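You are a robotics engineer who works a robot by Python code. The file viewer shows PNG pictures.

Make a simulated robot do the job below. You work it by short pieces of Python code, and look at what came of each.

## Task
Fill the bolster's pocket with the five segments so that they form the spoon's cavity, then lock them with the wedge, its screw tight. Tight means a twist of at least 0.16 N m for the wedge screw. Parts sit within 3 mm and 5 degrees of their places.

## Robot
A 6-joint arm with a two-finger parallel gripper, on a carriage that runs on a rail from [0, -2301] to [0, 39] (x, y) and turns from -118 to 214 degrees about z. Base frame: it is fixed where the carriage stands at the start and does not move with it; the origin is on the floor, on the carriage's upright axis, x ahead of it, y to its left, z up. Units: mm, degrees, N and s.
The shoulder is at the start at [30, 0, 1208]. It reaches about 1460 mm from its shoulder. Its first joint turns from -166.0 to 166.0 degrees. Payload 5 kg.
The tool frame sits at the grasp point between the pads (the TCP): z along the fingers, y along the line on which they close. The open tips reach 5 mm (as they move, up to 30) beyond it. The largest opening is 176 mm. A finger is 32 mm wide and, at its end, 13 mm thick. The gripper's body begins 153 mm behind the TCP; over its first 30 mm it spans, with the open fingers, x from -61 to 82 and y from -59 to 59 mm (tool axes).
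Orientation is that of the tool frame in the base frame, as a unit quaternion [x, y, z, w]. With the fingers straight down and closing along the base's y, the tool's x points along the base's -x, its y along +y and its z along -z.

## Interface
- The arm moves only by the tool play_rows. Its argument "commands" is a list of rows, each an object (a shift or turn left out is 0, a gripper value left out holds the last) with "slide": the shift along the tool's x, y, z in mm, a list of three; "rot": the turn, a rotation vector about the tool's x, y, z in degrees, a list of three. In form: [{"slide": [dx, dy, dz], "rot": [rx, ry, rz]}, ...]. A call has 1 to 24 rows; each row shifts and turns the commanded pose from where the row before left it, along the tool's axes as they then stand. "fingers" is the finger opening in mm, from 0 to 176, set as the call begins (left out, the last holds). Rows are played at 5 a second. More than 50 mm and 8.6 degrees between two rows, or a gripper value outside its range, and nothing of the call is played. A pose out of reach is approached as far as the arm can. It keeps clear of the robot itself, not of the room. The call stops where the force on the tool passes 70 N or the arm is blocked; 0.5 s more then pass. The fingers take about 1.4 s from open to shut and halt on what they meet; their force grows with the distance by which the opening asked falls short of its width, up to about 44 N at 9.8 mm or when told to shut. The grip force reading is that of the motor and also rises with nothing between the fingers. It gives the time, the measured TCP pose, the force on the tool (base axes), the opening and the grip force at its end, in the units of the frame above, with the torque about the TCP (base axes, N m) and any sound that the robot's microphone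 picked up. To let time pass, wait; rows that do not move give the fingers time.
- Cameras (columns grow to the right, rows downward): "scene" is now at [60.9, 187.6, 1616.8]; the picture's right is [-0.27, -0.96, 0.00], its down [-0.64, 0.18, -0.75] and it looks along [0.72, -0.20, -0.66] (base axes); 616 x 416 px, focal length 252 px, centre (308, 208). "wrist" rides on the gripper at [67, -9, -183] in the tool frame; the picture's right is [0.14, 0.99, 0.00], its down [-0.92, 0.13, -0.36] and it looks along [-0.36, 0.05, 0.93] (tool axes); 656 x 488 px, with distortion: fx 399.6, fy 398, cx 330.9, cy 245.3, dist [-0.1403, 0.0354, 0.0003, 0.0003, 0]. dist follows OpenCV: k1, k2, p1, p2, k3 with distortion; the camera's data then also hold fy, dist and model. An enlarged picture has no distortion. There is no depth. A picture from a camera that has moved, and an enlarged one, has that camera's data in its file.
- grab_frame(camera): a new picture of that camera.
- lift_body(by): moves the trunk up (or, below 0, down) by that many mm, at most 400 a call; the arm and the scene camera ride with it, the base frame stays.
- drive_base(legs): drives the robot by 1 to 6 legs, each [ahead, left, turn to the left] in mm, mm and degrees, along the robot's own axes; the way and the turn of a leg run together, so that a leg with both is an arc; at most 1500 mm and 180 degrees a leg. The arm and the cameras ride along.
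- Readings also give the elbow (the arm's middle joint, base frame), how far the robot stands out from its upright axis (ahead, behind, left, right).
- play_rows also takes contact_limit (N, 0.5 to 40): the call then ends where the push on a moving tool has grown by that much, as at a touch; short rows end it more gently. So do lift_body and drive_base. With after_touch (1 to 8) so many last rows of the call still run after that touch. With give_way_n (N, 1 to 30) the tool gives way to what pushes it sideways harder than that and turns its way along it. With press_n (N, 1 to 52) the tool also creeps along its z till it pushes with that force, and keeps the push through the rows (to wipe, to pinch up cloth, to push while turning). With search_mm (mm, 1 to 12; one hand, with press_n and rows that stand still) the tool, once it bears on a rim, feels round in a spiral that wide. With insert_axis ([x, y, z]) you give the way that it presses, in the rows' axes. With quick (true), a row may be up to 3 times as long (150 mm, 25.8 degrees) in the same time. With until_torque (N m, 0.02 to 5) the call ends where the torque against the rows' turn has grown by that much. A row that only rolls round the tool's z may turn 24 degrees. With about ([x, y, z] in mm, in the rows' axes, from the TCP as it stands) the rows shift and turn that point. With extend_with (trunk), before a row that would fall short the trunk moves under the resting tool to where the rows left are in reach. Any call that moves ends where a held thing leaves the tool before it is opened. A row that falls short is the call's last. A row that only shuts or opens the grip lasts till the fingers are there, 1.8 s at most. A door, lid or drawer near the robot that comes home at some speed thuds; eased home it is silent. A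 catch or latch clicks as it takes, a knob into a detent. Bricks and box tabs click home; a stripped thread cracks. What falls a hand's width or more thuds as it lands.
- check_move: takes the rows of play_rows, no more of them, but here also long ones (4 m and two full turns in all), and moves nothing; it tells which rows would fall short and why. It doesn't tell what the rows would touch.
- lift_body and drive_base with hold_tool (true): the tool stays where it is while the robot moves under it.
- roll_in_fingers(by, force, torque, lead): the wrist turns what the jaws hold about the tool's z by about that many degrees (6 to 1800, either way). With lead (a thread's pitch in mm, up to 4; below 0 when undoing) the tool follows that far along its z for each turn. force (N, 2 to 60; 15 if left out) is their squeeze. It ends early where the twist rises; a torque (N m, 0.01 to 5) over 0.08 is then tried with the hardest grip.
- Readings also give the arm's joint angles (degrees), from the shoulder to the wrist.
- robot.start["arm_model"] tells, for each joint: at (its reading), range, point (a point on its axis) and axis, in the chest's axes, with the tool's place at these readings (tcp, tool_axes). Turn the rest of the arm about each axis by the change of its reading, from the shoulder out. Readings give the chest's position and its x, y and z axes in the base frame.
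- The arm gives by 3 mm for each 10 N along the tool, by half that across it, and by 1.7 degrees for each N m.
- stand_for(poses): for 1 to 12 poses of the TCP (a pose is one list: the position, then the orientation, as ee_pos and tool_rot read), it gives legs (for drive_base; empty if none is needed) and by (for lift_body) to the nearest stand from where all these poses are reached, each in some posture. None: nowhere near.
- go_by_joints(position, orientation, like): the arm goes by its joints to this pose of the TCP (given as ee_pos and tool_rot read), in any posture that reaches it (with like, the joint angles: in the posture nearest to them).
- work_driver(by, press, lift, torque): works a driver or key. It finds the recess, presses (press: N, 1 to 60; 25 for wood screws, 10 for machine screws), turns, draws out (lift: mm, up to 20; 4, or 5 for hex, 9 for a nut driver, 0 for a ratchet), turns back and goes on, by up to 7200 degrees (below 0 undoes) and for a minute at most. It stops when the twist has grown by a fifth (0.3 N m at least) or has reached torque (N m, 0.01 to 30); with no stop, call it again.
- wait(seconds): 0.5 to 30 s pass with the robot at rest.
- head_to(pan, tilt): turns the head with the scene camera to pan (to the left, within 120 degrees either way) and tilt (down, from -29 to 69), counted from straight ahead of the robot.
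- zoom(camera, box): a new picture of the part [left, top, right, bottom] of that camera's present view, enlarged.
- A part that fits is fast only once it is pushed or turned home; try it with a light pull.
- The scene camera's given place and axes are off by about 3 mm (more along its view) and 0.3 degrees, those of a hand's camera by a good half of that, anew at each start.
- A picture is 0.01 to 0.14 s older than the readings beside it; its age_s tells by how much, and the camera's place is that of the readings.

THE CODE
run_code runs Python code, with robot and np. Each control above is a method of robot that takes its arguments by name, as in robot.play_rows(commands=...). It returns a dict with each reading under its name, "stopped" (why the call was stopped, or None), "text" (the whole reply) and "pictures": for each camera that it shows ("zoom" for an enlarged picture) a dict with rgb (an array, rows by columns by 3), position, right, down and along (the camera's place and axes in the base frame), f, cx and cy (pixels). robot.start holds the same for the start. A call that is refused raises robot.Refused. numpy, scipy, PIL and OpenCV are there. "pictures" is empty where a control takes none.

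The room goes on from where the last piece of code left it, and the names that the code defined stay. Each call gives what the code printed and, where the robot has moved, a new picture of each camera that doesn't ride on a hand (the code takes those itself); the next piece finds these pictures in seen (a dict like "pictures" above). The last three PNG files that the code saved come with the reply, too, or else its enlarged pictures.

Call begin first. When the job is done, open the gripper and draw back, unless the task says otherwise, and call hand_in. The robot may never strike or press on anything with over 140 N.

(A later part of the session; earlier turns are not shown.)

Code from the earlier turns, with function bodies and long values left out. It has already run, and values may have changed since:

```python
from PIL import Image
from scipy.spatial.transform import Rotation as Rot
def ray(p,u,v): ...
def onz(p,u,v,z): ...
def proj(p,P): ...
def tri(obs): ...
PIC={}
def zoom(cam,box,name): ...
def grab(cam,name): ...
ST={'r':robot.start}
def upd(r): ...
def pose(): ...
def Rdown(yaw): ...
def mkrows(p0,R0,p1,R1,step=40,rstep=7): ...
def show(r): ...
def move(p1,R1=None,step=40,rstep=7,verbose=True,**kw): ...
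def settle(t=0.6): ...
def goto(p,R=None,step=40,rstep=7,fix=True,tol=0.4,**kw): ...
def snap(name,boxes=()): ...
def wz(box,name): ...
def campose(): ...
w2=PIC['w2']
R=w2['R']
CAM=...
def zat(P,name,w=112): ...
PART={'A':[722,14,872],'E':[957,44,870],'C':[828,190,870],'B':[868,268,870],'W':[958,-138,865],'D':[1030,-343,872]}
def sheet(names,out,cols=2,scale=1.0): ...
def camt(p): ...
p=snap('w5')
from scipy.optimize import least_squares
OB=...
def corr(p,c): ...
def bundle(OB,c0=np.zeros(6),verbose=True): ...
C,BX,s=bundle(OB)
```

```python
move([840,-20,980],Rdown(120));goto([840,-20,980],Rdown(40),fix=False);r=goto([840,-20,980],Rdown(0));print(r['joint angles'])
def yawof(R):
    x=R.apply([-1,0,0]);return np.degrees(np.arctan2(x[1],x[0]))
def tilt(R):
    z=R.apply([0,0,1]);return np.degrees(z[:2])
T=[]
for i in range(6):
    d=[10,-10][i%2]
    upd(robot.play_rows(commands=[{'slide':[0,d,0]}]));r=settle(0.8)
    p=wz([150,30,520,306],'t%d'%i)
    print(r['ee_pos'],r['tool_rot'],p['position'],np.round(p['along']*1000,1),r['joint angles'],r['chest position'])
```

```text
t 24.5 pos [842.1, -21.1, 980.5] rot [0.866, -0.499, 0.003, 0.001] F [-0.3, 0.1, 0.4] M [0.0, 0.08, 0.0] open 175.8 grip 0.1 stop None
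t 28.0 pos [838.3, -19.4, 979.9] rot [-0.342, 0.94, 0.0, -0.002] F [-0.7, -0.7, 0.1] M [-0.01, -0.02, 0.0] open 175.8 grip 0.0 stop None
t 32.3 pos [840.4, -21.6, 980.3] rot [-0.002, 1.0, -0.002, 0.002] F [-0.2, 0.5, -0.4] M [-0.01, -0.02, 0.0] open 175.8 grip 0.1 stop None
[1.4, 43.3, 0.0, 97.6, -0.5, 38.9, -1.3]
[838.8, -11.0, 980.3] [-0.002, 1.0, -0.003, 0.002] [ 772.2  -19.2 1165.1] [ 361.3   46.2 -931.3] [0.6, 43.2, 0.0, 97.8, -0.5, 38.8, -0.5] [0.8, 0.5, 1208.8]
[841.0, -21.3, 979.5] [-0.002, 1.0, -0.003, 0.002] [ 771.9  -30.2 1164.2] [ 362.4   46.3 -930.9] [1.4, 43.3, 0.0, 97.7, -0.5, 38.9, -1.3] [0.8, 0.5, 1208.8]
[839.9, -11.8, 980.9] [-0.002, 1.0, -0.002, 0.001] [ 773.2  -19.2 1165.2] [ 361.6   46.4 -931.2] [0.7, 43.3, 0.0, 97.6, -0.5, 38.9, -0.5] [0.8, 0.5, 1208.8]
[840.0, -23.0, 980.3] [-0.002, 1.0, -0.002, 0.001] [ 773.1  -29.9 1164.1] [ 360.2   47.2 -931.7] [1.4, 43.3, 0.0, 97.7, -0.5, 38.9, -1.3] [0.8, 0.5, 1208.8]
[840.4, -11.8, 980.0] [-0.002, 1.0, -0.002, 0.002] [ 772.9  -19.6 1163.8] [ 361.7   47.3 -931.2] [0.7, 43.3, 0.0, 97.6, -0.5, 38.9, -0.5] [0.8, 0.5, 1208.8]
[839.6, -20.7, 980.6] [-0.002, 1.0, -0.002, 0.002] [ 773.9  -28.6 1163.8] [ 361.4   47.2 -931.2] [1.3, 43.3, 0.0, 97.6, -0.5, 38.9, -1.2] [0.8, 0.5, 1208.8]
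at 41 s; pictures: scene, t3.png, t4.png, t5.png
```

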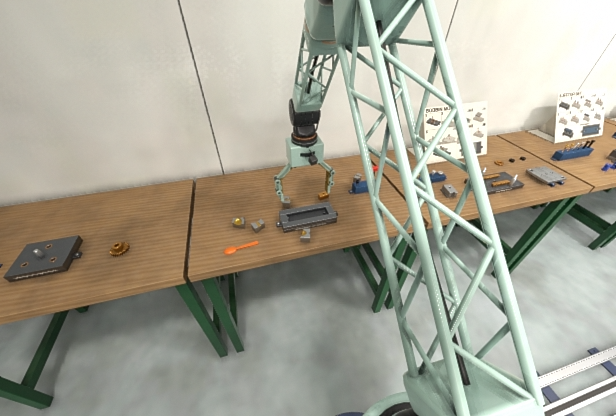

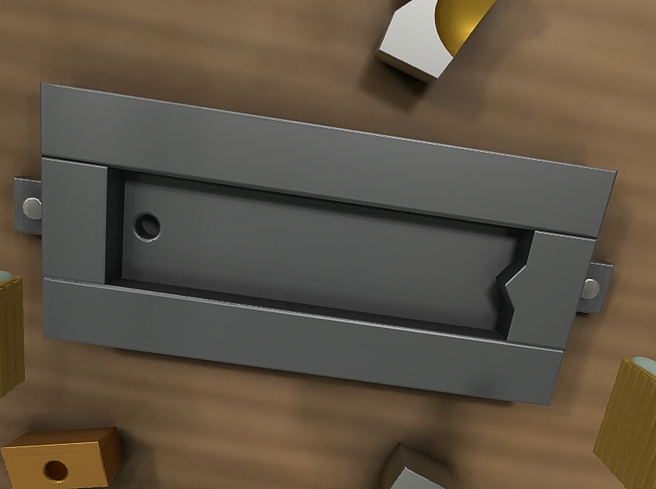

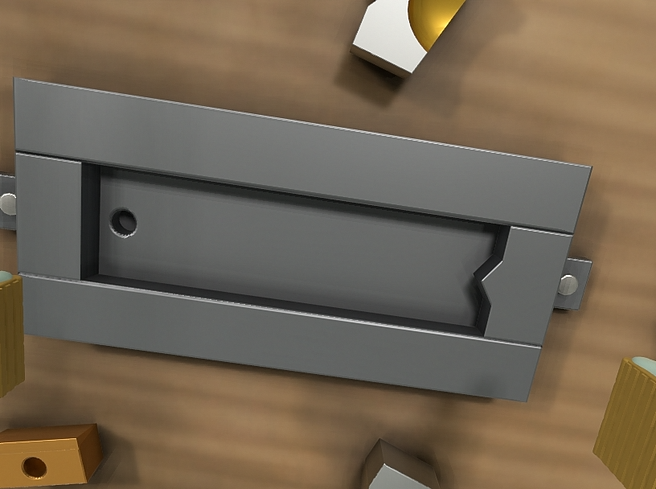

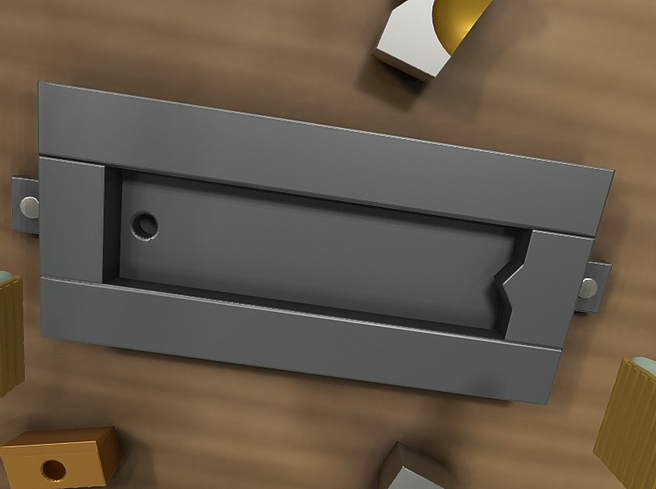

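```python
z1=PIC['z1']
o,d=ray(z1,535,62);print('key top if x=962',o+d*(962-o[0])/d[0]); print('key foot',onz(z1,528,108,890))
def gy(p,yaw,fix=False,**kw):
    # go with explicit yaw steps (never the long way round)
    p0,R0=pose();y0=yawof(R0);p=np.array(p,float)
    if abs(yaw-y0)>150: move((p0+p)/2,Rdown((y0+yaw)/2),verbose=False);settle(0.5)
    return goto(p,Rdown(yaw),fix=fix,**kw)
gy([860,228,950],0);snap('w6');zat(PART['B'],'B1',130);zat(PART['C'],'C1',130)
gy([910,228,950],0);snap('w7');zat(PART['B'],'B2',130);zat(PART['C'],'C2',130)
gy([848,200,950],-90);snap('w8');zat(PART['B'],'B3',130);zat(PART['C'],'C3',130)
sheet(['w6','w7','w8'],'s0')
sheet(['B1','C1','B2','C2','B3','C3'],'s1')
```

```text
key top if x=962 [ 962.   -391.82  964.25]
key foot [ 950.88 -388.99  890.  ]
t 43.2 pos [861.3, 227.2, 950.0] rot [-0.001, 1.0, 0.0, -0.002] F [-0.5, 0.0, -0.2] M [-0.02, -0.02, 0.02] open 175.8 grip 0.1 stop None
t 44.9 pos [910.2, 228.5, 950.1] rot [0.001, 1.0, -0.001, 0.0] F [0.5, 0.5, 0.4] M [-0.02, -0.01, -0.05] open 175.8 grip 0.1 stop None
t 48.4 pos [848.2, 197.4, 948.2] rot [0.708, 0.707, 0.002, -0.001] F [-0.3, -0.8, 0.3] M [-0.02, 0.04, -0.01] open 175.8 grip 0.0 stop None
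at 48 s; pictures: scene, C3.png, s0.png, s1.png
```

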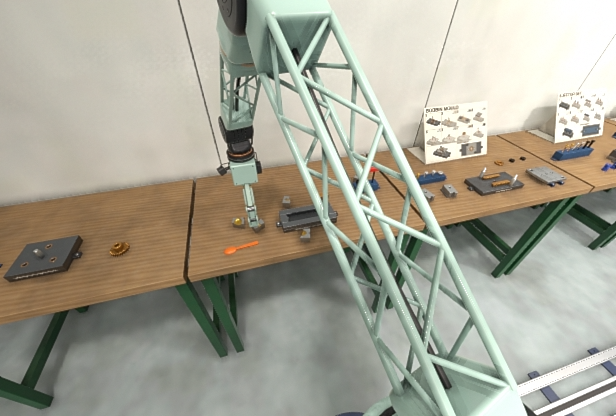

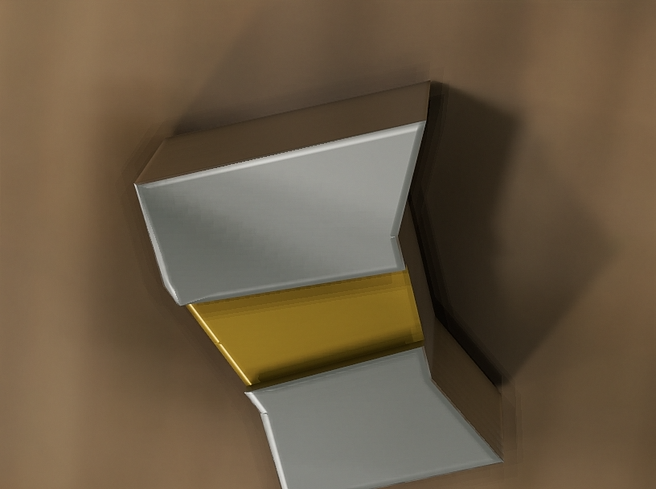

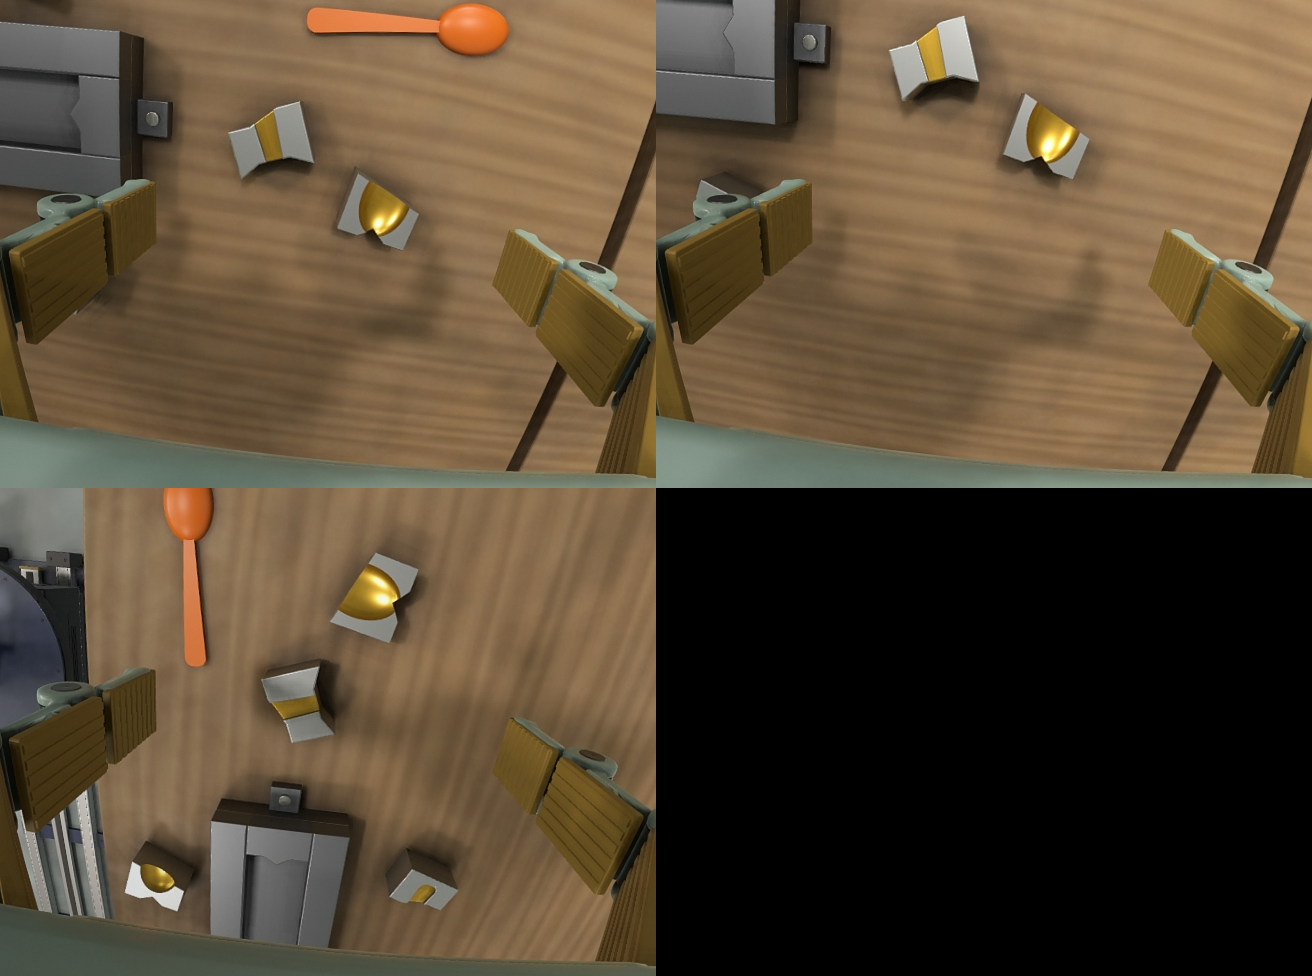

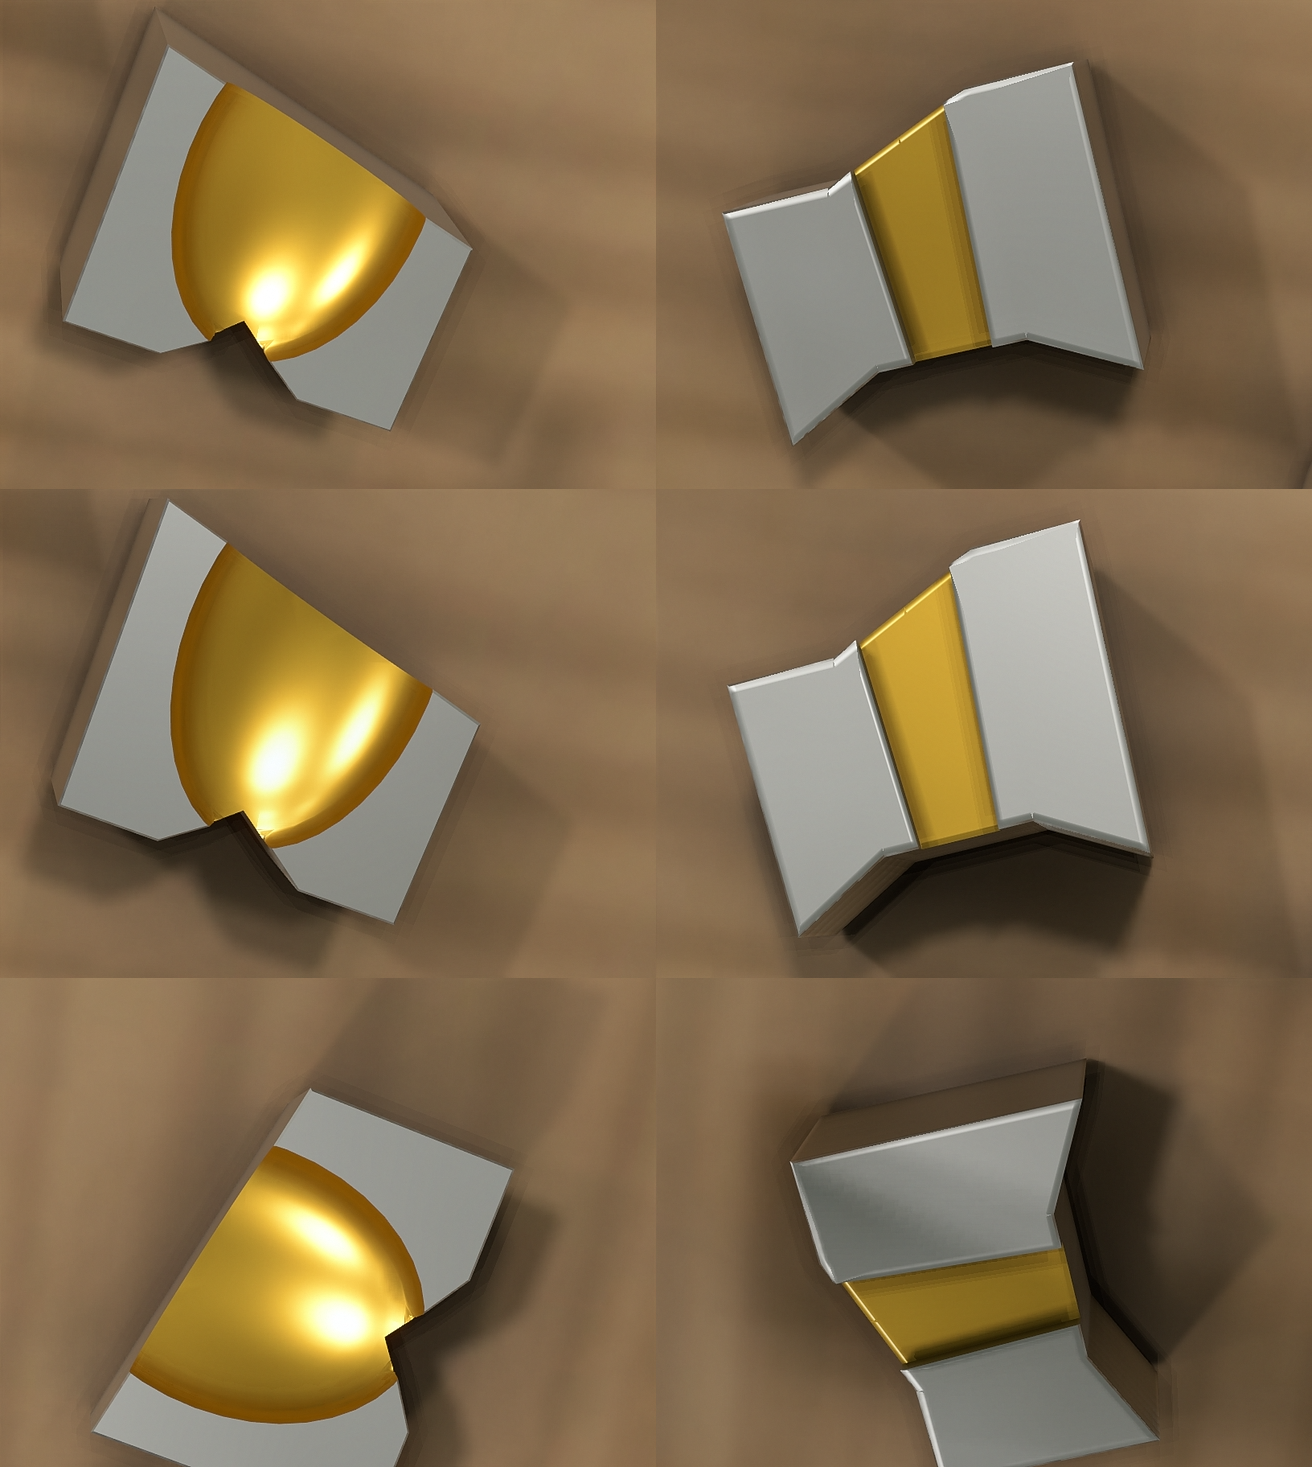

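```python
gy([860,100,1030],-45)
PART['D']=[1030,-343,880];PART['S']=[958,-310,903];PART['K']=[955,-390,960]
gy([1060,-330,1020],0);snap('w9');zat(PART['D'],'D1');zat(PART['S'],'S1');zat(PART['K'],'K1',200)
gy([1020,-310,1020],90);snap('w10');zat(PART['D'],'D2');zat(PART['S'],'S2');zat(PART['K'],'K2',200)
gy([1000,-300,1020],-90);snap('w11');zat(PART['D'],'D3');zat(PART['S'],'S3');zat(PART['K'],'K3',200)
sheet(['w9','w10','w11'],'s0')
sheet(['D1','S1','D2','S2','D3','S3'],'s1')
sheet(['K1','K2','K3'],'s2')
```

```text
t 50.7 pos [859.1, 101.9, 1031.0] rot [0.384, 0.923, -0.001, 0.0] F [-0.5, -0.2, 0.4] M [-0.02, -0.02, 0.01] open 175.8 grip 0.1 stop None
t 54.1 pos [1059.9, -329.4, 1019.1] rot [-0.002, 1.0, 0.0, 0.001] F [0.9, -0.5, -0.5] M [-0.01, 0.0, -0.01] open 175.8 grip 0.0 stop None
t 57.7 pos [1022.1, -309.8, 1021.2] rot [-0.707, 0.707, 0.0, 0.0] F [0.1, 0.2, -0.9] M [0.05, 0.06, 0.01] open 175.8 grip 0.2 stop None
t 64.6 pos [1000.9, -300.9, 1020.2] rot [0.709, 0.705, 0.001, 0.0] F [0.1, 0.2, -0.1] M [0.01, 0.01, 0.0] open 175.8 grip 0.0 stop None
at 65 s; pictures: scene, s0.png, s1.png, s2.png
```

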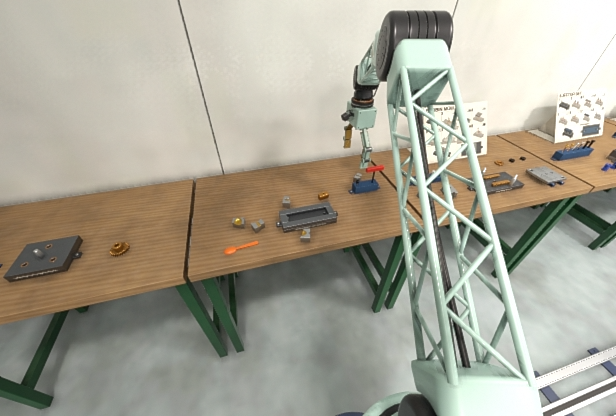

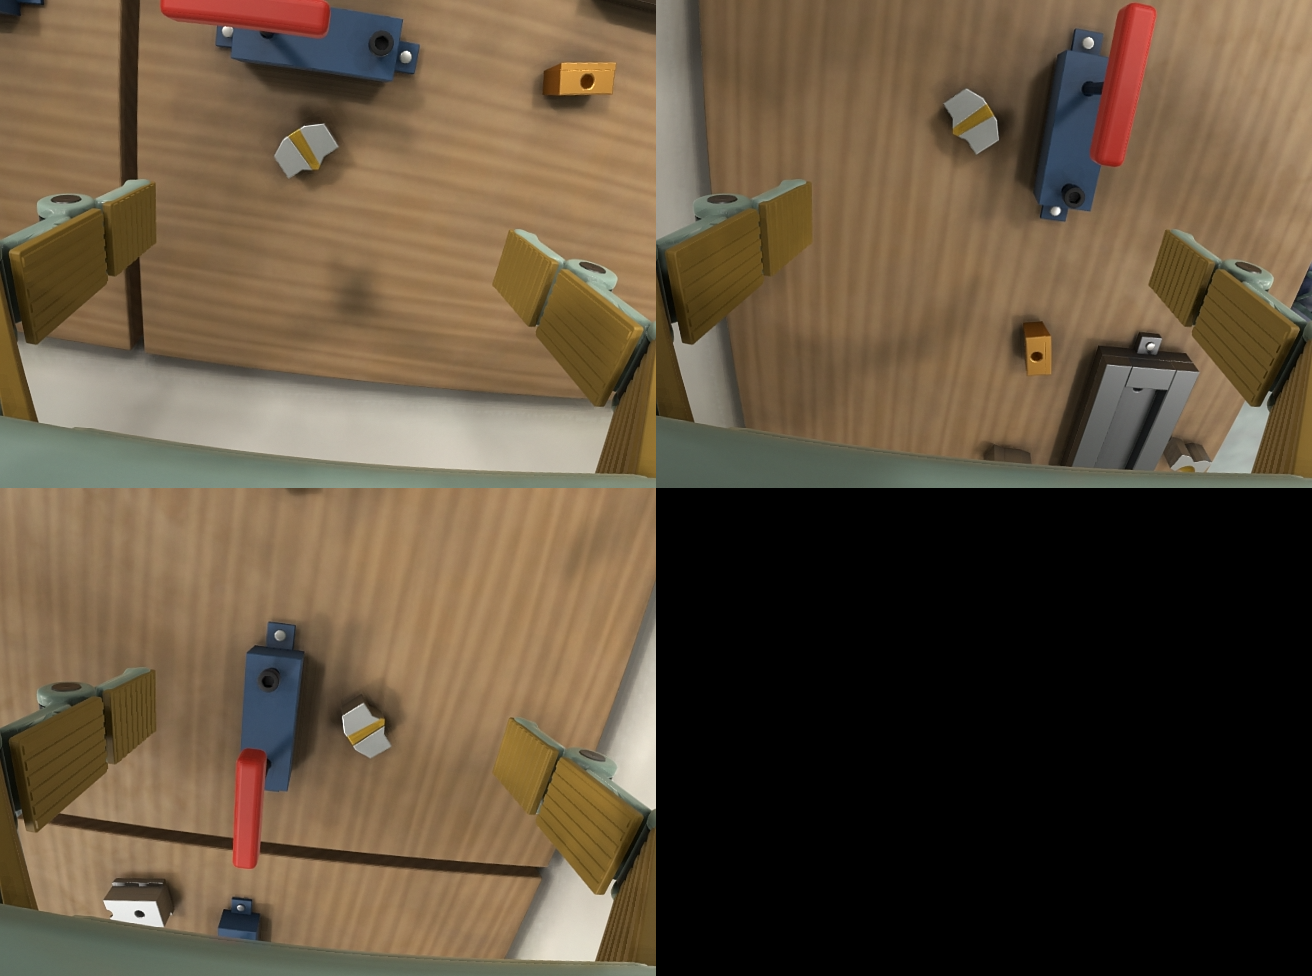

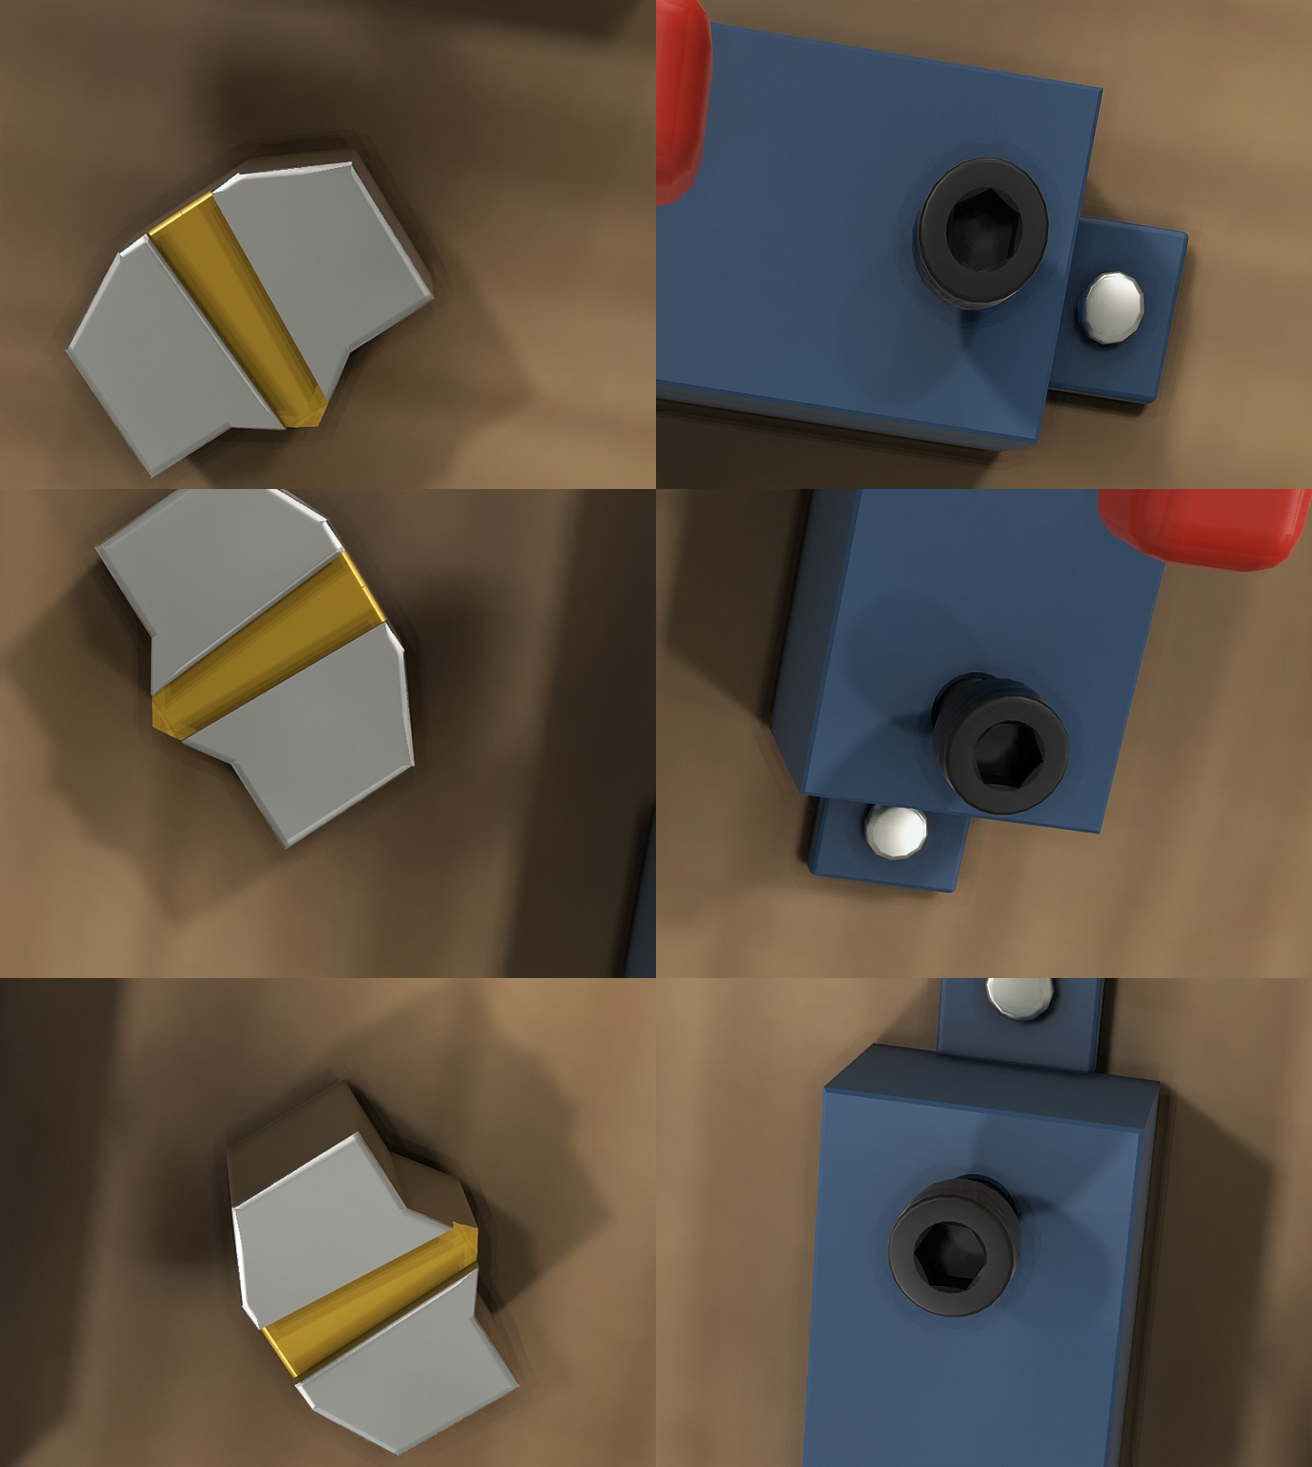

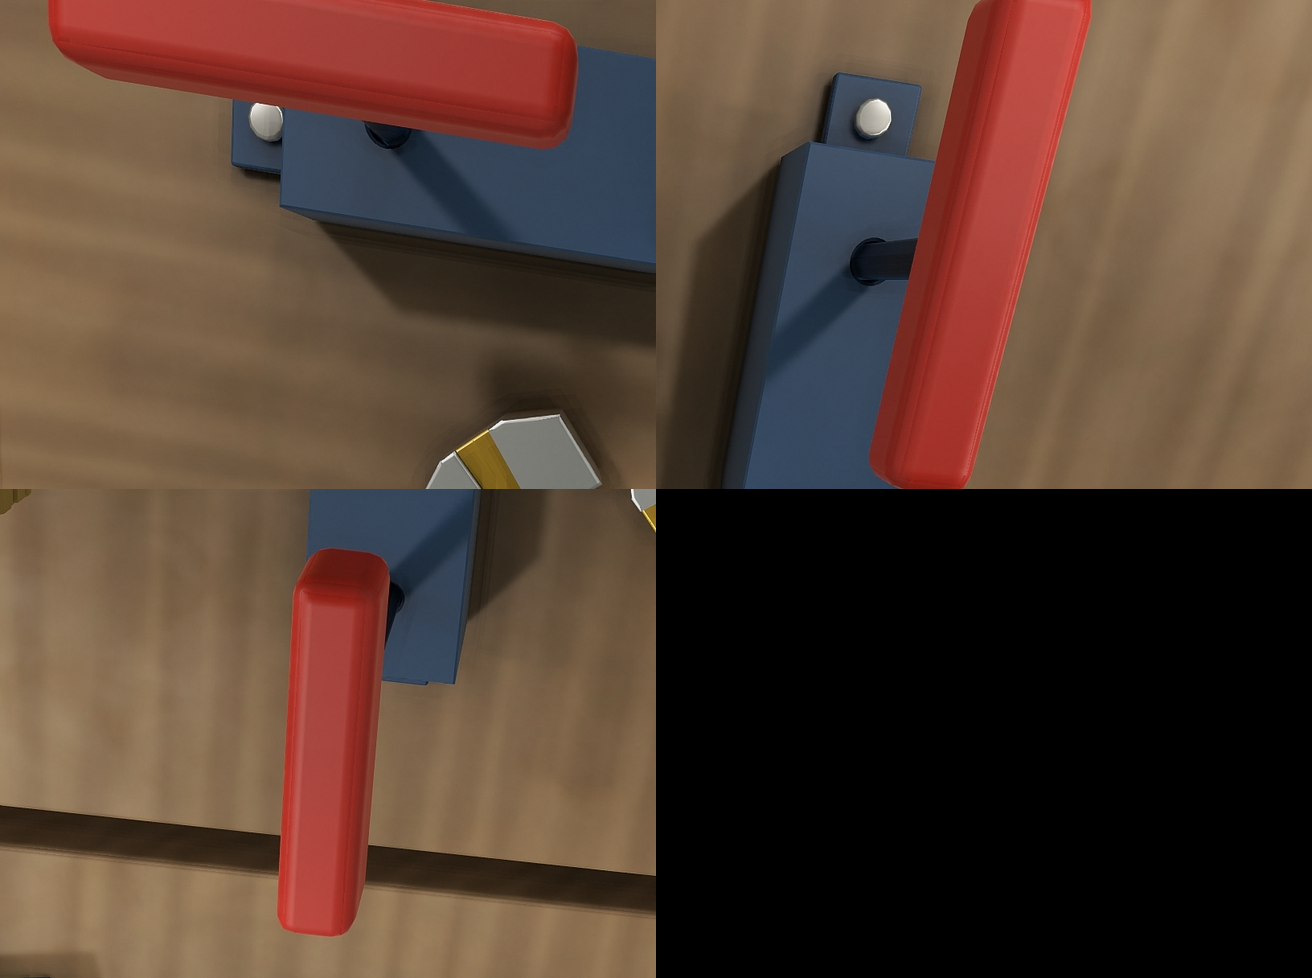

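```python
OB.update({
'A1':{'AFL':(107,389),'ABL':(272,464),'AFR':(265,36),'ABR':(519,161),'AV':(231,240),'AFLb':(92,376)},
'E1':{'EFL':(172,323),'EFR':(295,83),'EBL':(309,387),'EBR':(481,175),'EBRb':(447,55),'EFLb':(159,200)},
'E2':{'EFR':(285,5),'EBR':(507,131),'EBL':(296,422),'EFL':(131,335),'EFLb':(111,246),'EBRb':(460,50)},
'E3':{'EFR':(591,223),'EBR':(489,420),'EFRb':(645,146),'EFLb':(311,34)},
'E4':{'EBR':(139,193),'EFR':(411,362),'EFRb':(421,378)},
'W1':{'Ws1':(132,173),'Ws2':(446,155),'Wf1':(172,305),'Wf2':(478,288),'Wh':(309,243),'Wsb2':(505,76),'Wfb2':(526,180)},
'W2':{'Ws2':(448,103),'Wf2':(487,281),'Wh':(291,222),'Wsb2':(520,78),'Wfb2':(545,214)},
'W3':{'Ws2':(525,183),'Wf2':(325,203),'Wsb2':(548,223),'Wfb2':(412,237)},
'W4':{'Ws2':(155,475),'Ws1':(495,451),'Wf2':(171,269),'Wf1':(520,246),'Wh':(339,343),'Wfb2':(79,293),'Wsb2':(68,444)},
'B1':{'BFL':(169,46),'BFR':(472,248),'BBR':(390,430),'BBL':(64,320)},
'B2':{'BFL':(169,12),'BFR':(479,236),'BBR':(393,434),'BBL':(60,316)},
'B3':{'BFR':(311,111),'BBR':(513,192),'BFL':(93,454)},
'C1':{'CFL':(487,369),'CFR':(138,445),'CBR':(68,213),'CBL':(418,63)},
'C2':{'CFL':(493,366),'CFR':(143,448),'CBR':(72,197),'CBL':(423,31)},
'C3':{'CFL':(426,121),'CBL':(135,184),'CFR':(503,461)},
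'D1':{'DFL':(434,297),'DBL':(353,162),'DBR':(66,350),'DFR':(152,478)},
'D2':{'DFR':(95,58),'DFL':(288,360),'DBL':(414,277)},
'D3':{'DFL':(358,154),'DBL':(232,230),'DFR':(520,408),'DBR':(398,477)},
'S1':{'S':(328,228),'Hn':(447,88),'Hf':(381,441),'Hr':(458,307)},
'S2':{'S':(352,267),'Hn':(444,344),'Hf':(150,304),'Hr':(240,343)},
'S3':{'S':(295,278),'Hn':(169,109),'Hf':(485,153)},
'K1':{'Kf':(387,128)},'K2':{'Kf':(216,261)}})
def bundle2(OB,verbose=True):
    cnt={}
    for o in OB.values():
        for k in o:cnt[k]=cnt.get(k,0)+1
    names=sorted(k for k in cnt if cnt[k]>1)
    vid={n:tuple(np.round(PIC[n]['position'],1)) for n in OB};views=sorted(set(vid.values()))
    X0=[tri([(PIC[n],*o[k]) for n,o in OB.items() if k in o])[0] for k in names]
    nv=len(views)
    def f(x):
        c=x[:6];V=x[6:6+6*nv].reshape(-1,6);X=x[6+6*nv:].reshape(-1,3);res=[]
        for n,o in OB.items():
            q=corr(PIC[n],c+V[views.index(vid[n])])
            ks=[k for k in o if k in names]
            if not ks:continue
            P=X[[names.index(k) for k in ks]]
            d=(P-q['position'])@q['along']
            res+=list(((proj(q,P)-np.array([o[k] for k in ks]))*d[:,None]/q['f']/0.15).ravel())
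        f.n=len(res)
        res+=list(c[:3]/1.5)+list(c[3:]/0.17)+list((V[:,:3]/0.6).ravel())+list((V[:,3:]/0.05).ravel())
        return np.array(res)
    s=least_squares(f,np.r_[np.zeros(6+6*nv),np.ravel(X0)])
    X=dict(zip(names,s.x[6+6*nv:].reshape(-1,3)))
    VC={n:s.x[:6]+s.x[6:6+6*nv].reshape(-1,6)[views.index(vid[n])] for n in OB}
    if verbose:
        print('c',s.x[:6],'rms mm',np.sqrt(np.mean((s.fun[:f.n]*0.15)**2)),'sd',np.sqrt(np.diag(np.linalg.inv(s.jac.T@s.jac))[:6]))
        print(s.x[6:6+6*nv].reshape(-1,6))
        for k in names:print(k,X[k])
    return s.x[:6],X,VC
C,X,VC=bundle2(OB)
sheet(['A3','A4'],'s0')
```

```text
c [-0.38  0.37  0.06  0.09  0.05 -0.  ] rms mm 0.10827903124930512 sd [0.37 0.71 1.4  0.05 0.07 0.14]
[[-0.21  0.43 -0.45 -0.03  0.    0.01]
 [-0.56  0.28 -0.24 -0.01 -0.02 -0.01]
 [-0.35 -0.25  0.56  0.03  0.   -0.01]
 [-0.24 -0.19 -0.11  0.01 -0.01 -0.01]
 [ 0.35 -0.07  0.36 -0.01  0.01  0.02]
 [ 0.49  0.6  -0.22 -0.   -0.01  0.  ]
 [-0.11 -0.4   0.24 -0.    0.   -0.  ]
 [ 0.39  0.15  0.02 -0.01  0.02  0.  ]
 [ 0.23 -0.02 -1.1   0.02 -0.    0.02]
 [-0.04 -0.46  0.95  0.01  0.   -0.02]]
BBL [880.1  233.77 878.66]
BBR [889.67 280.86 878.62]
BFL [841.25 241.67 879.35]
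BFR [862.64 286.59 877.89]
CBL [802.11 199.57 879.38]
CBR [826.33 157.23 879.4 ]
CFL [838.7  212.87 878.24]
CFR [855.18 167.76 878.64]
DBL [1016.68 -341.72  881.92]
DBR [1047.77 -378.47  880.86]
DFL [1033.02 -327.89  881.74]
DFR [1064.15 -364.45  881.26]
EBL [975.75  43.54 883.12]
EBR [931.89  61.4  883.07]
EBRb [931.47  61.59 855.1 ]
EFL [966.19  20.09 883.07]
EFLb [966.84  20.09 854.94]
EFR [919.09  30.38 883.55]
EFRb [919.62  30.63 854.03]
Ea [801.15  62.03 887.28]
Eb [849.05  61.93 887.68]
H [ 825.11 -100.91  871.15]
Hf [ 977.05 -296.49  892.01]
Hn [ 933.52 -296.29  891.3 ]
Hr [ 955.38 -283.67  857.78]
Kf [ 957.42 -390.85  898.16]
S [ 955.43 -311.16  915.72]
Va [815.15  61.87 887.79]
Vb [834.74  61.77 887.56]
Vt [824.94  55.36 887.07]
Wa [ 801.01 -113.94  887.25]
Wb [ 848.94 -113.84  887.  ]
Wf1 [ 961.89 -158.08  880.83]
Wf2 [ 952.03 -111.65  881.1 ]
Wfb2 [ 951.76 -111.67  854.66]
Wh [ 947.14 -137.13  881.04]
Ws1 [ 937.75 -163.28  881.4 ]
Ws2 [ 927.99 -116.98  881.25]
Wsb2 [ 932.88 -116.06  853.66]
at 65 s; pictures: s0.png
```

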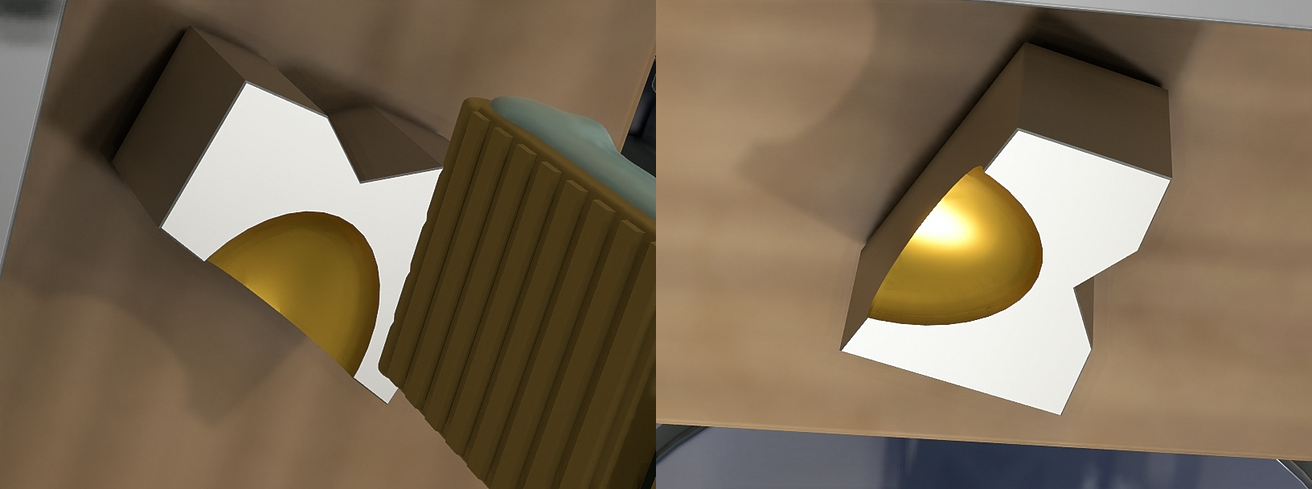

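```python
OB['A3']={'AFL':(245,82),'ABL':(160,228),'ABR':(387,404),'AV':(360,183),'AFLb':(190,26)}
OB['A4']={'AFL':(515,178),'ABL':(362,128),'ABR':(185,350),'AFR':(405,415),'AV':(418,288),'AFLb':(512,90)}
C,X,VC=bundle2(OB,False);print(C)
for k in X:
    if k[0]=='A':print(k,X[k])
def segframe(FL,FR,BL,BR):
    f=(FL-BL)[:2]+(FR-BR)[:2];f/=np.linalg.norm(f);r=np.array([f[1],-f[0]])
    c=(FL+FR+BL+BR)[:2]/4
    loc={k:np.array([(P[:2]-c)@r,(P[:2]-c)@f]) for k,P in zip(['FL','FR','BL','BR'],[FL,FR,BL,BR])}
    return c,np.degrees(np.arctan2(f[1],f[0])),loc
SEG={}
for s in 'ABDCE':
    # all corners re-cut at z=882 from every view
    pts={k:np.mean([onz(corr(PIC[n],VC[n]),*o[s+k],882) for n,o in OB.items() if s+k in o],0) for k in ['FL','FR','BL','BR']}
    SEG[s]=segframe(pts['FL'],pts['FR'],pts['BL'],pts['BR']);print(s,SEG[s])
```

```text
[-0.34  0.34  0.03  0.07  0.04 -0.  ]
ABL [750.23  11.12 883.05]
ABR [707.66  35.23 883.01]
AFL [743.56 -13.2  882.97]
AFLb [743.89 -13.3  855.67]
AFR [697.72  -0.69 883.05]
AV [722.46  -0.24 883.25]
A (array([724.41,   8.27]), np.float64(-105.36064010048814), {'FL': array([-23.83,  15.62]), 'FR': array([23.83, 15.78]), 'BL': array([-23.8,  -9.7]), 'BR': array([ 23.8 , -21.71])})
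B (array([867.84, 260.29]), np.float64(168.24104221603739), {'FL': array([-23.75,  22.36]), 'FR': array([23.75, 10.84]), 'BL': array([-23.81, -16.7 ]), 'BR': array([ 23.81, -16.5 ])})
D (array([1040.33, -353.03]), np.float64(40.172538684098605), {'FL': array([-23.94,  10.63]), 'FR': array([23.94, 10.81]), 'BL': array([-23.9 , -10.76]), 'BR': array([ 23.9 , -10.67])})
C (array([830.5 , 184.89]), np.float64(20.373046246510576), {'FL': array([-23.71,  17.37]), 'FR': array([23.71, 17.13]), 'BL': array([-23.88, -21.13]), 'BR': array([ 23.88, -13.37])})
E (array([948.89,  39.21]), np.float64(-112.21379302488396), {'FL': array([-23.9 ,  10.63]), 'FR': array([23.9 , 18.85]), 'BL': array([-23.9 , -14.82]), 'BR': array([ 23.9 , -14.67])})
at 65 s; pictures: none, as the robot has not moved
```

```python
gy([900,-150,1030],0);gy([825,-30,960],90)
def fingers(w,n=4,verbose=True):
    r=upd(robot.play_rows(commands=[{'slide':[0,0,0]}]*n,fingers=w))
    if verbose:show(r)
    return r
fingers(48,8);r=settle();show(r)
snap('w12')
wz([200,170,460,364],'f1')
robot.head_to(pan=-14,tilt=41.7)
sc=grab('scene','sc');u,v=proj(sc,pose()[0])[0];print(u,v)
zoom('scene',[u-52,v-35,u+52,v+35],'f2')
```

```text
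t 68.2 pos [898.9, -149.2, 1030.8] rot [-0.001, 1.0, 0.0, 0.001] F [0.0, -0.1, -0.4] M [0.02, 0.02, -0.04] open 175.8 grip 0.0 stop None
t 71.8 pos [826.7, -30.4, 960.7] rot [0.707, -0.707, -0.003, 0.001] F [0.1, -0.5, 0.2] M [-0.01, 0.0, -0.03] open 175.8 grip 0.1 stop None
t 74.5 pos [826.6, -30.5, 960.7] rot [0.707, -0.707, -0.003, 0.001] F [-0.2, 0.4, -0.7] M [-0.01, -0.04, -0.02] open 48.0 grip 0.1 stop None
t 75.1 pos [826.7, -30.5, 960.7] rot [0.707, -0.707, -0.003, 0.001] F [0.5, -0.3, 0.0] M [-0.01, -0.01, -0.01] open 48.0 grip 0.0 stop None
314.86165129132274 198.51460294066638
at 76 s; pictures: scene, f1.png, sc.png, f2.png
```

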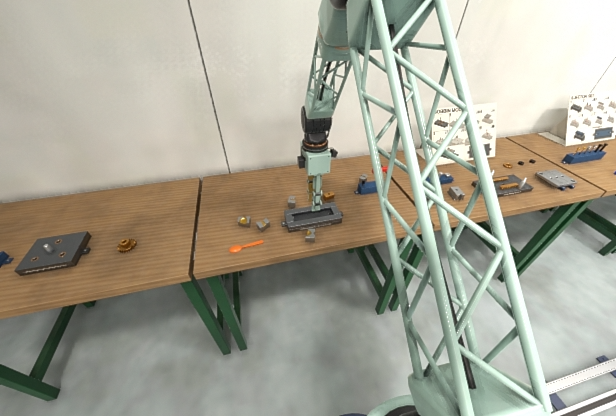

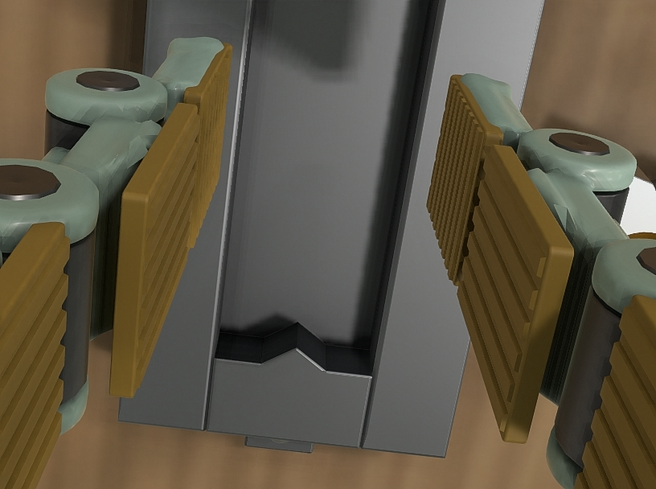

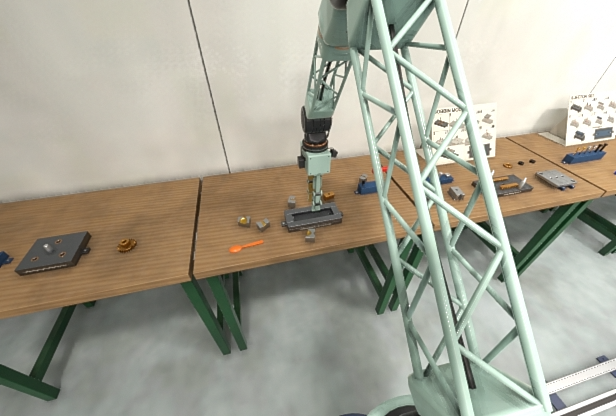

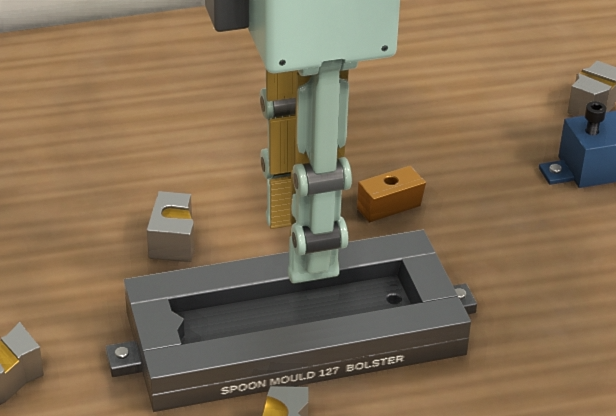

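```python
ts=[];Ms=[];seenv=set()
for n,p in PIC.items():
    if 'tcp' in p:
        key=tuple(np.round(p['position'],1))
        if key in seenv:continue
        seenv.add(key);ts.append(camt(p));Ms.append(p['R'].inv()*Rot.from_matrix(np.stack([p['right'],p['down'],p['along']],1)))
ts=np.array(ts);print(len(ts),ts.mean(0),ts.std(0))
Mm=Rot.concatenate(Ms).mean();print(Mm.as_matrix().T.round(4).tolist(),np.degrees((Mm.inv()*Rot.concatenate(Ms)).as_rotvec()).std(0))
CAM={'t':ts.mean(0),'right':Mm.as_matrix()[:,0],'down':Mm.as_matrix()[:,1],'along':Mm.as_matrix()[:,2]}
def toolcam(p):
    q=dict(p);q['position']=CAM['t'];q['right'],q['down'],q['along']=CAM['right'],CAM['down'],CAM['along']
    return corr(q,C)
def onplane(p,u,v,axis,val):
    o,d=ray(p,u,v);return o+d*(val-o[axis])/d[axis]
q=toolcam(PIC['f1'])
print(onplane(q,231,45,1,-24),onplane(q,451,76,1,24),onplane(q,427,205,1,24),onplane(q,219,178,1,-24))
fingers(54)
goto([825,-30,925],Rdown(90),fix=False)
r=move([825,-30,905],Rdown(90),step=1.0,contact_limit=4);print(r['text'])
```

```text
17 [  66.52   -9.   -184.27] [0.84 0.83 0.82]
[[0.1381, 0.9904, 0.0002], [-0.923, 0.1288, -0.3625], [-0.359, 0.0499, 0.932]] [0.06 0.04 0.07]
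[ 15.92 -24.    25.39] [16.76 24.   21.11] [-13.34  24.    20.53] [-17.7  -24.    31.76]
t 77.7 pos [826.7, -30.5, 960.7] rot [0.707, -0.707, -0.003, 0.001] F [0.2, -0.8, 0.5] M [0.01, -0.01, 0.0] open 53.7 grip 0.1 stop None
t 79.0 pos [823.5, -30.7, 924.4] rot [0.707, -0.707, 0.0, 0.0] F [0.5, 0.5, -0.3] M [-0.01, 0.0, -0.01] open 53.7 grip 0.0 stop None
t 82.4 pos [825.3, -29.8, 914.4] rot [0.707, -0.707, 0.0, 0.0] F [0.6, -0.2, -0.2] M [0.0, -0.03, -0.02] open 53.7 grip 0.1 stop stopped in row 14: the force on the tool changed by as much as was asked; the commanded pose now lies on the row's line, as far along as the tool got
time_s: 82.4
ee_pos: [825.3, -29.8, 914.4]
tool_rot: [0.707, -0.707, 0.0, 0.0]
ft_force: [0.6, -0.2, -0.2]
moment: [0.0, -0.03, -0.02]
opening: 53.7
finger_force: 0.1
joint angles: [2.2, 46.8, 0.0, 100.7, 0.0, 32.5, -92.2]
elbow: [535.1, -18.9, 1622.3]
joints allow a turn about the tool's z of: [260.0, -80.0]
trunk travel left (down, up): [-175.0, 175.0]
robot x, y, heading: [-2.2, -1.2, 0.2]
stands out: [884.0, 247.0, 351.0, 2531.0]
chest position: [0.8, 0.5, 1208.8]
chest axes: [[1.0, 0.0, 0.0], [0.0, 1.0, 0.0], [0.0, 0.0, 1.0]]
head pan, tilt: [-14.0, 41.7]
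stopped in row 14: the force on the tool changed by as much as was asked; the commanded pose now lies on the row's line, as far along as the tool got
at 82 s; pictures: scene
```

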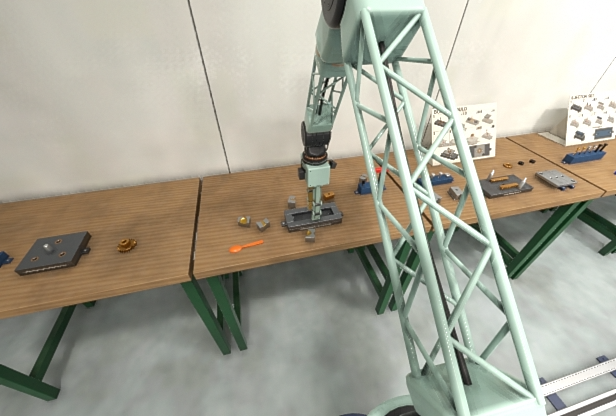

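```python
from PIL import ImageDraw
wz([230,130,460,301],'f3')
def overlay(name,pts,out=None,cc=None,lines=None):
    p=PIC[name];q=corr(p,C if cc is None else cc);im=Image.fromarray(p['rgb']).copy();d=ImageDraw.Draw(im)
    for u,v in proj(q,pts):d.line([u-4,v,u+4,v],fill=(255,0,0));d.line([u,v-4,u,v+4],fill=(255,0,0))
    im.save((out or name)+'.png')
def segpts(s,z=882.5):
    c,phi,loc=SEG[s];f=np.array([np.cos(np.radians(phi)),np.sin(np.radians(phi))]);r=np.array([f[1],-f[0]])
    return np.array([[*(c+l[0]*r+l[1]*f),z] for l in loc.values()])
def grasp_xy(s,off):
    c,phi,loc=SEG[s];f=np.array([np.cos(np.radians(phi)),np.sin(np.radians(phi))]);return c+off*f,phi
def rel(dp,n=None,step=25,**kw):
    # shift by dp in base axes, relative to the commanded pose
    p0,R0=pose();dp=np.array(dp,float)
    R0=Rdown(yawof(R0))
    n=n or int(max(1,np.ceil(np.linalg.norm(dp)/step)))
    rows=[{'slide':[float(x) for x in R0.inv().apply(dp/n)]}]*n
    while rows:
        r=upd(robot.play_rows(commands=rows[:24],**kw));rows=rows[24:]
        if r['stopped']:break
    show(r);return r
rel([0,0,40]);fingers(68)
g,phi=grasp_xy('A',0)
gy([*g,950],phi);gy([*g,920],phi,fix=True,tol=0.9)
wz([230,130,460,301],'g');overlay('g',segpts('A'))
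```

```text
t 83.2 pos [825.0, -31.1, 954.2] rot [-0.707, 0.708, 0.0, 0.001] F [-0.1, 1.0, 0.3] M [-0.01, 0.11, -0.01] open 53.7 grip 0.2 stop None
t 84.3 pos [824.6, -31.2, 954.4] rot [-0.707, 0.708, 0.001, 0.0] F [-0.4, -0.1, -0.4] M [-0.01, 0.01, -0.01] open 67.8 grip 0.1 stop None
t 91.9 pos [724.0, 6.6, 950.7] rot [0.794, 0.608, 0.002, 0.0] F [-0.2, 0.0, 0.4] M [0.02, 0.0, 0.03] open 67.8 grip 0.1 stop None
t 95.5 pos [726.1, 7.2, 921.4] rot [0.796, 0.605, 0.0, -0.001] F [-0.1, 0.4, 0.0] M [-0.01, -0.03, -0.02] open 67.8 grip 0.0 stop None
at 95 s; pictures: scene, f3.png, g.png
```

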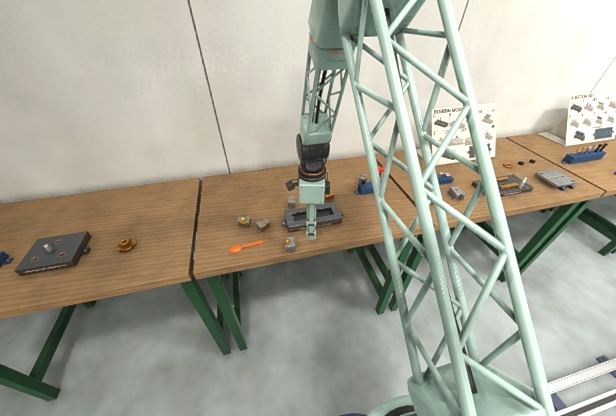

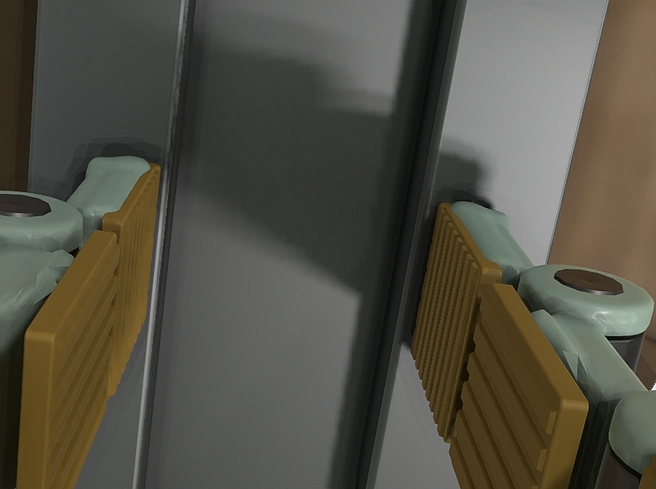

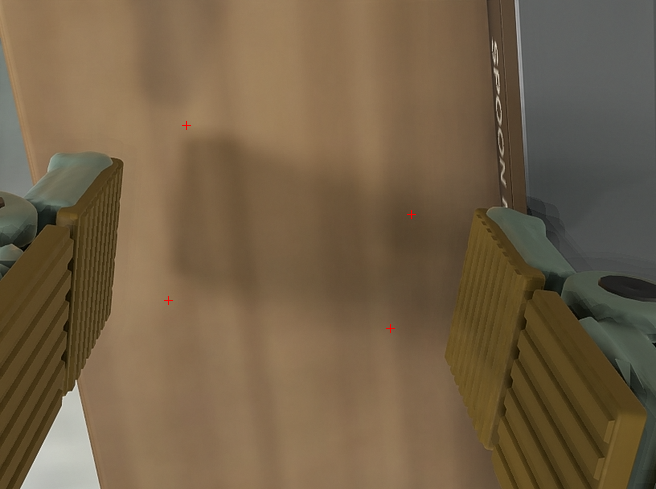

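```python
print(ST['r']['text'])
rel([0,0,60]);settle()
zoom('scene',[225,180,355,268],'a1')
snap('w13')
```

```text
time_s: 95.5
ee_pos: [726.1, 7.2, 921.4]
tool_rot: [0.796, 0.605, 0.0, -0.001]
ft_force: [-0.1, 0.4, 0.0]
mean force: [0.04, 0.04, -0.24]
moment: [-0.01, -0.03, -0.02]
opening: 67.8
finger_force: 0.0
joint angles: [-0.5, 41.4, 0.0, 114.7, 0.4, 24.0, 105.8]
elbow: [493.9, 2.1, 1667.2]
trunk travel left (down, up): [-175.0, 175.0]
robot x, y, heading: [-2.2, -1.2, 0.2]
stands out: [792.0, 247.0, 351.0, 2531.0]
chest position: [0.8, 0.5, 1208.8]
chest axes: [[1.0, 0.0, 0.0], [0.0, 1.0, 0.0], [0.0, 0.0, 1.0]]
head pan, tilt: [-14.0, 41.7]
t 96.5 pos [724.9, 7.7, 981.1] rot [0.796, 0.605, 0.001, -0.001] F [-0.3, 0.1, -0.9] M [0.0, 0.05, -0.01] open 67.8 grip 0.0 stop None
at 97 s; pictures: scene, a1.png, w13.png
```

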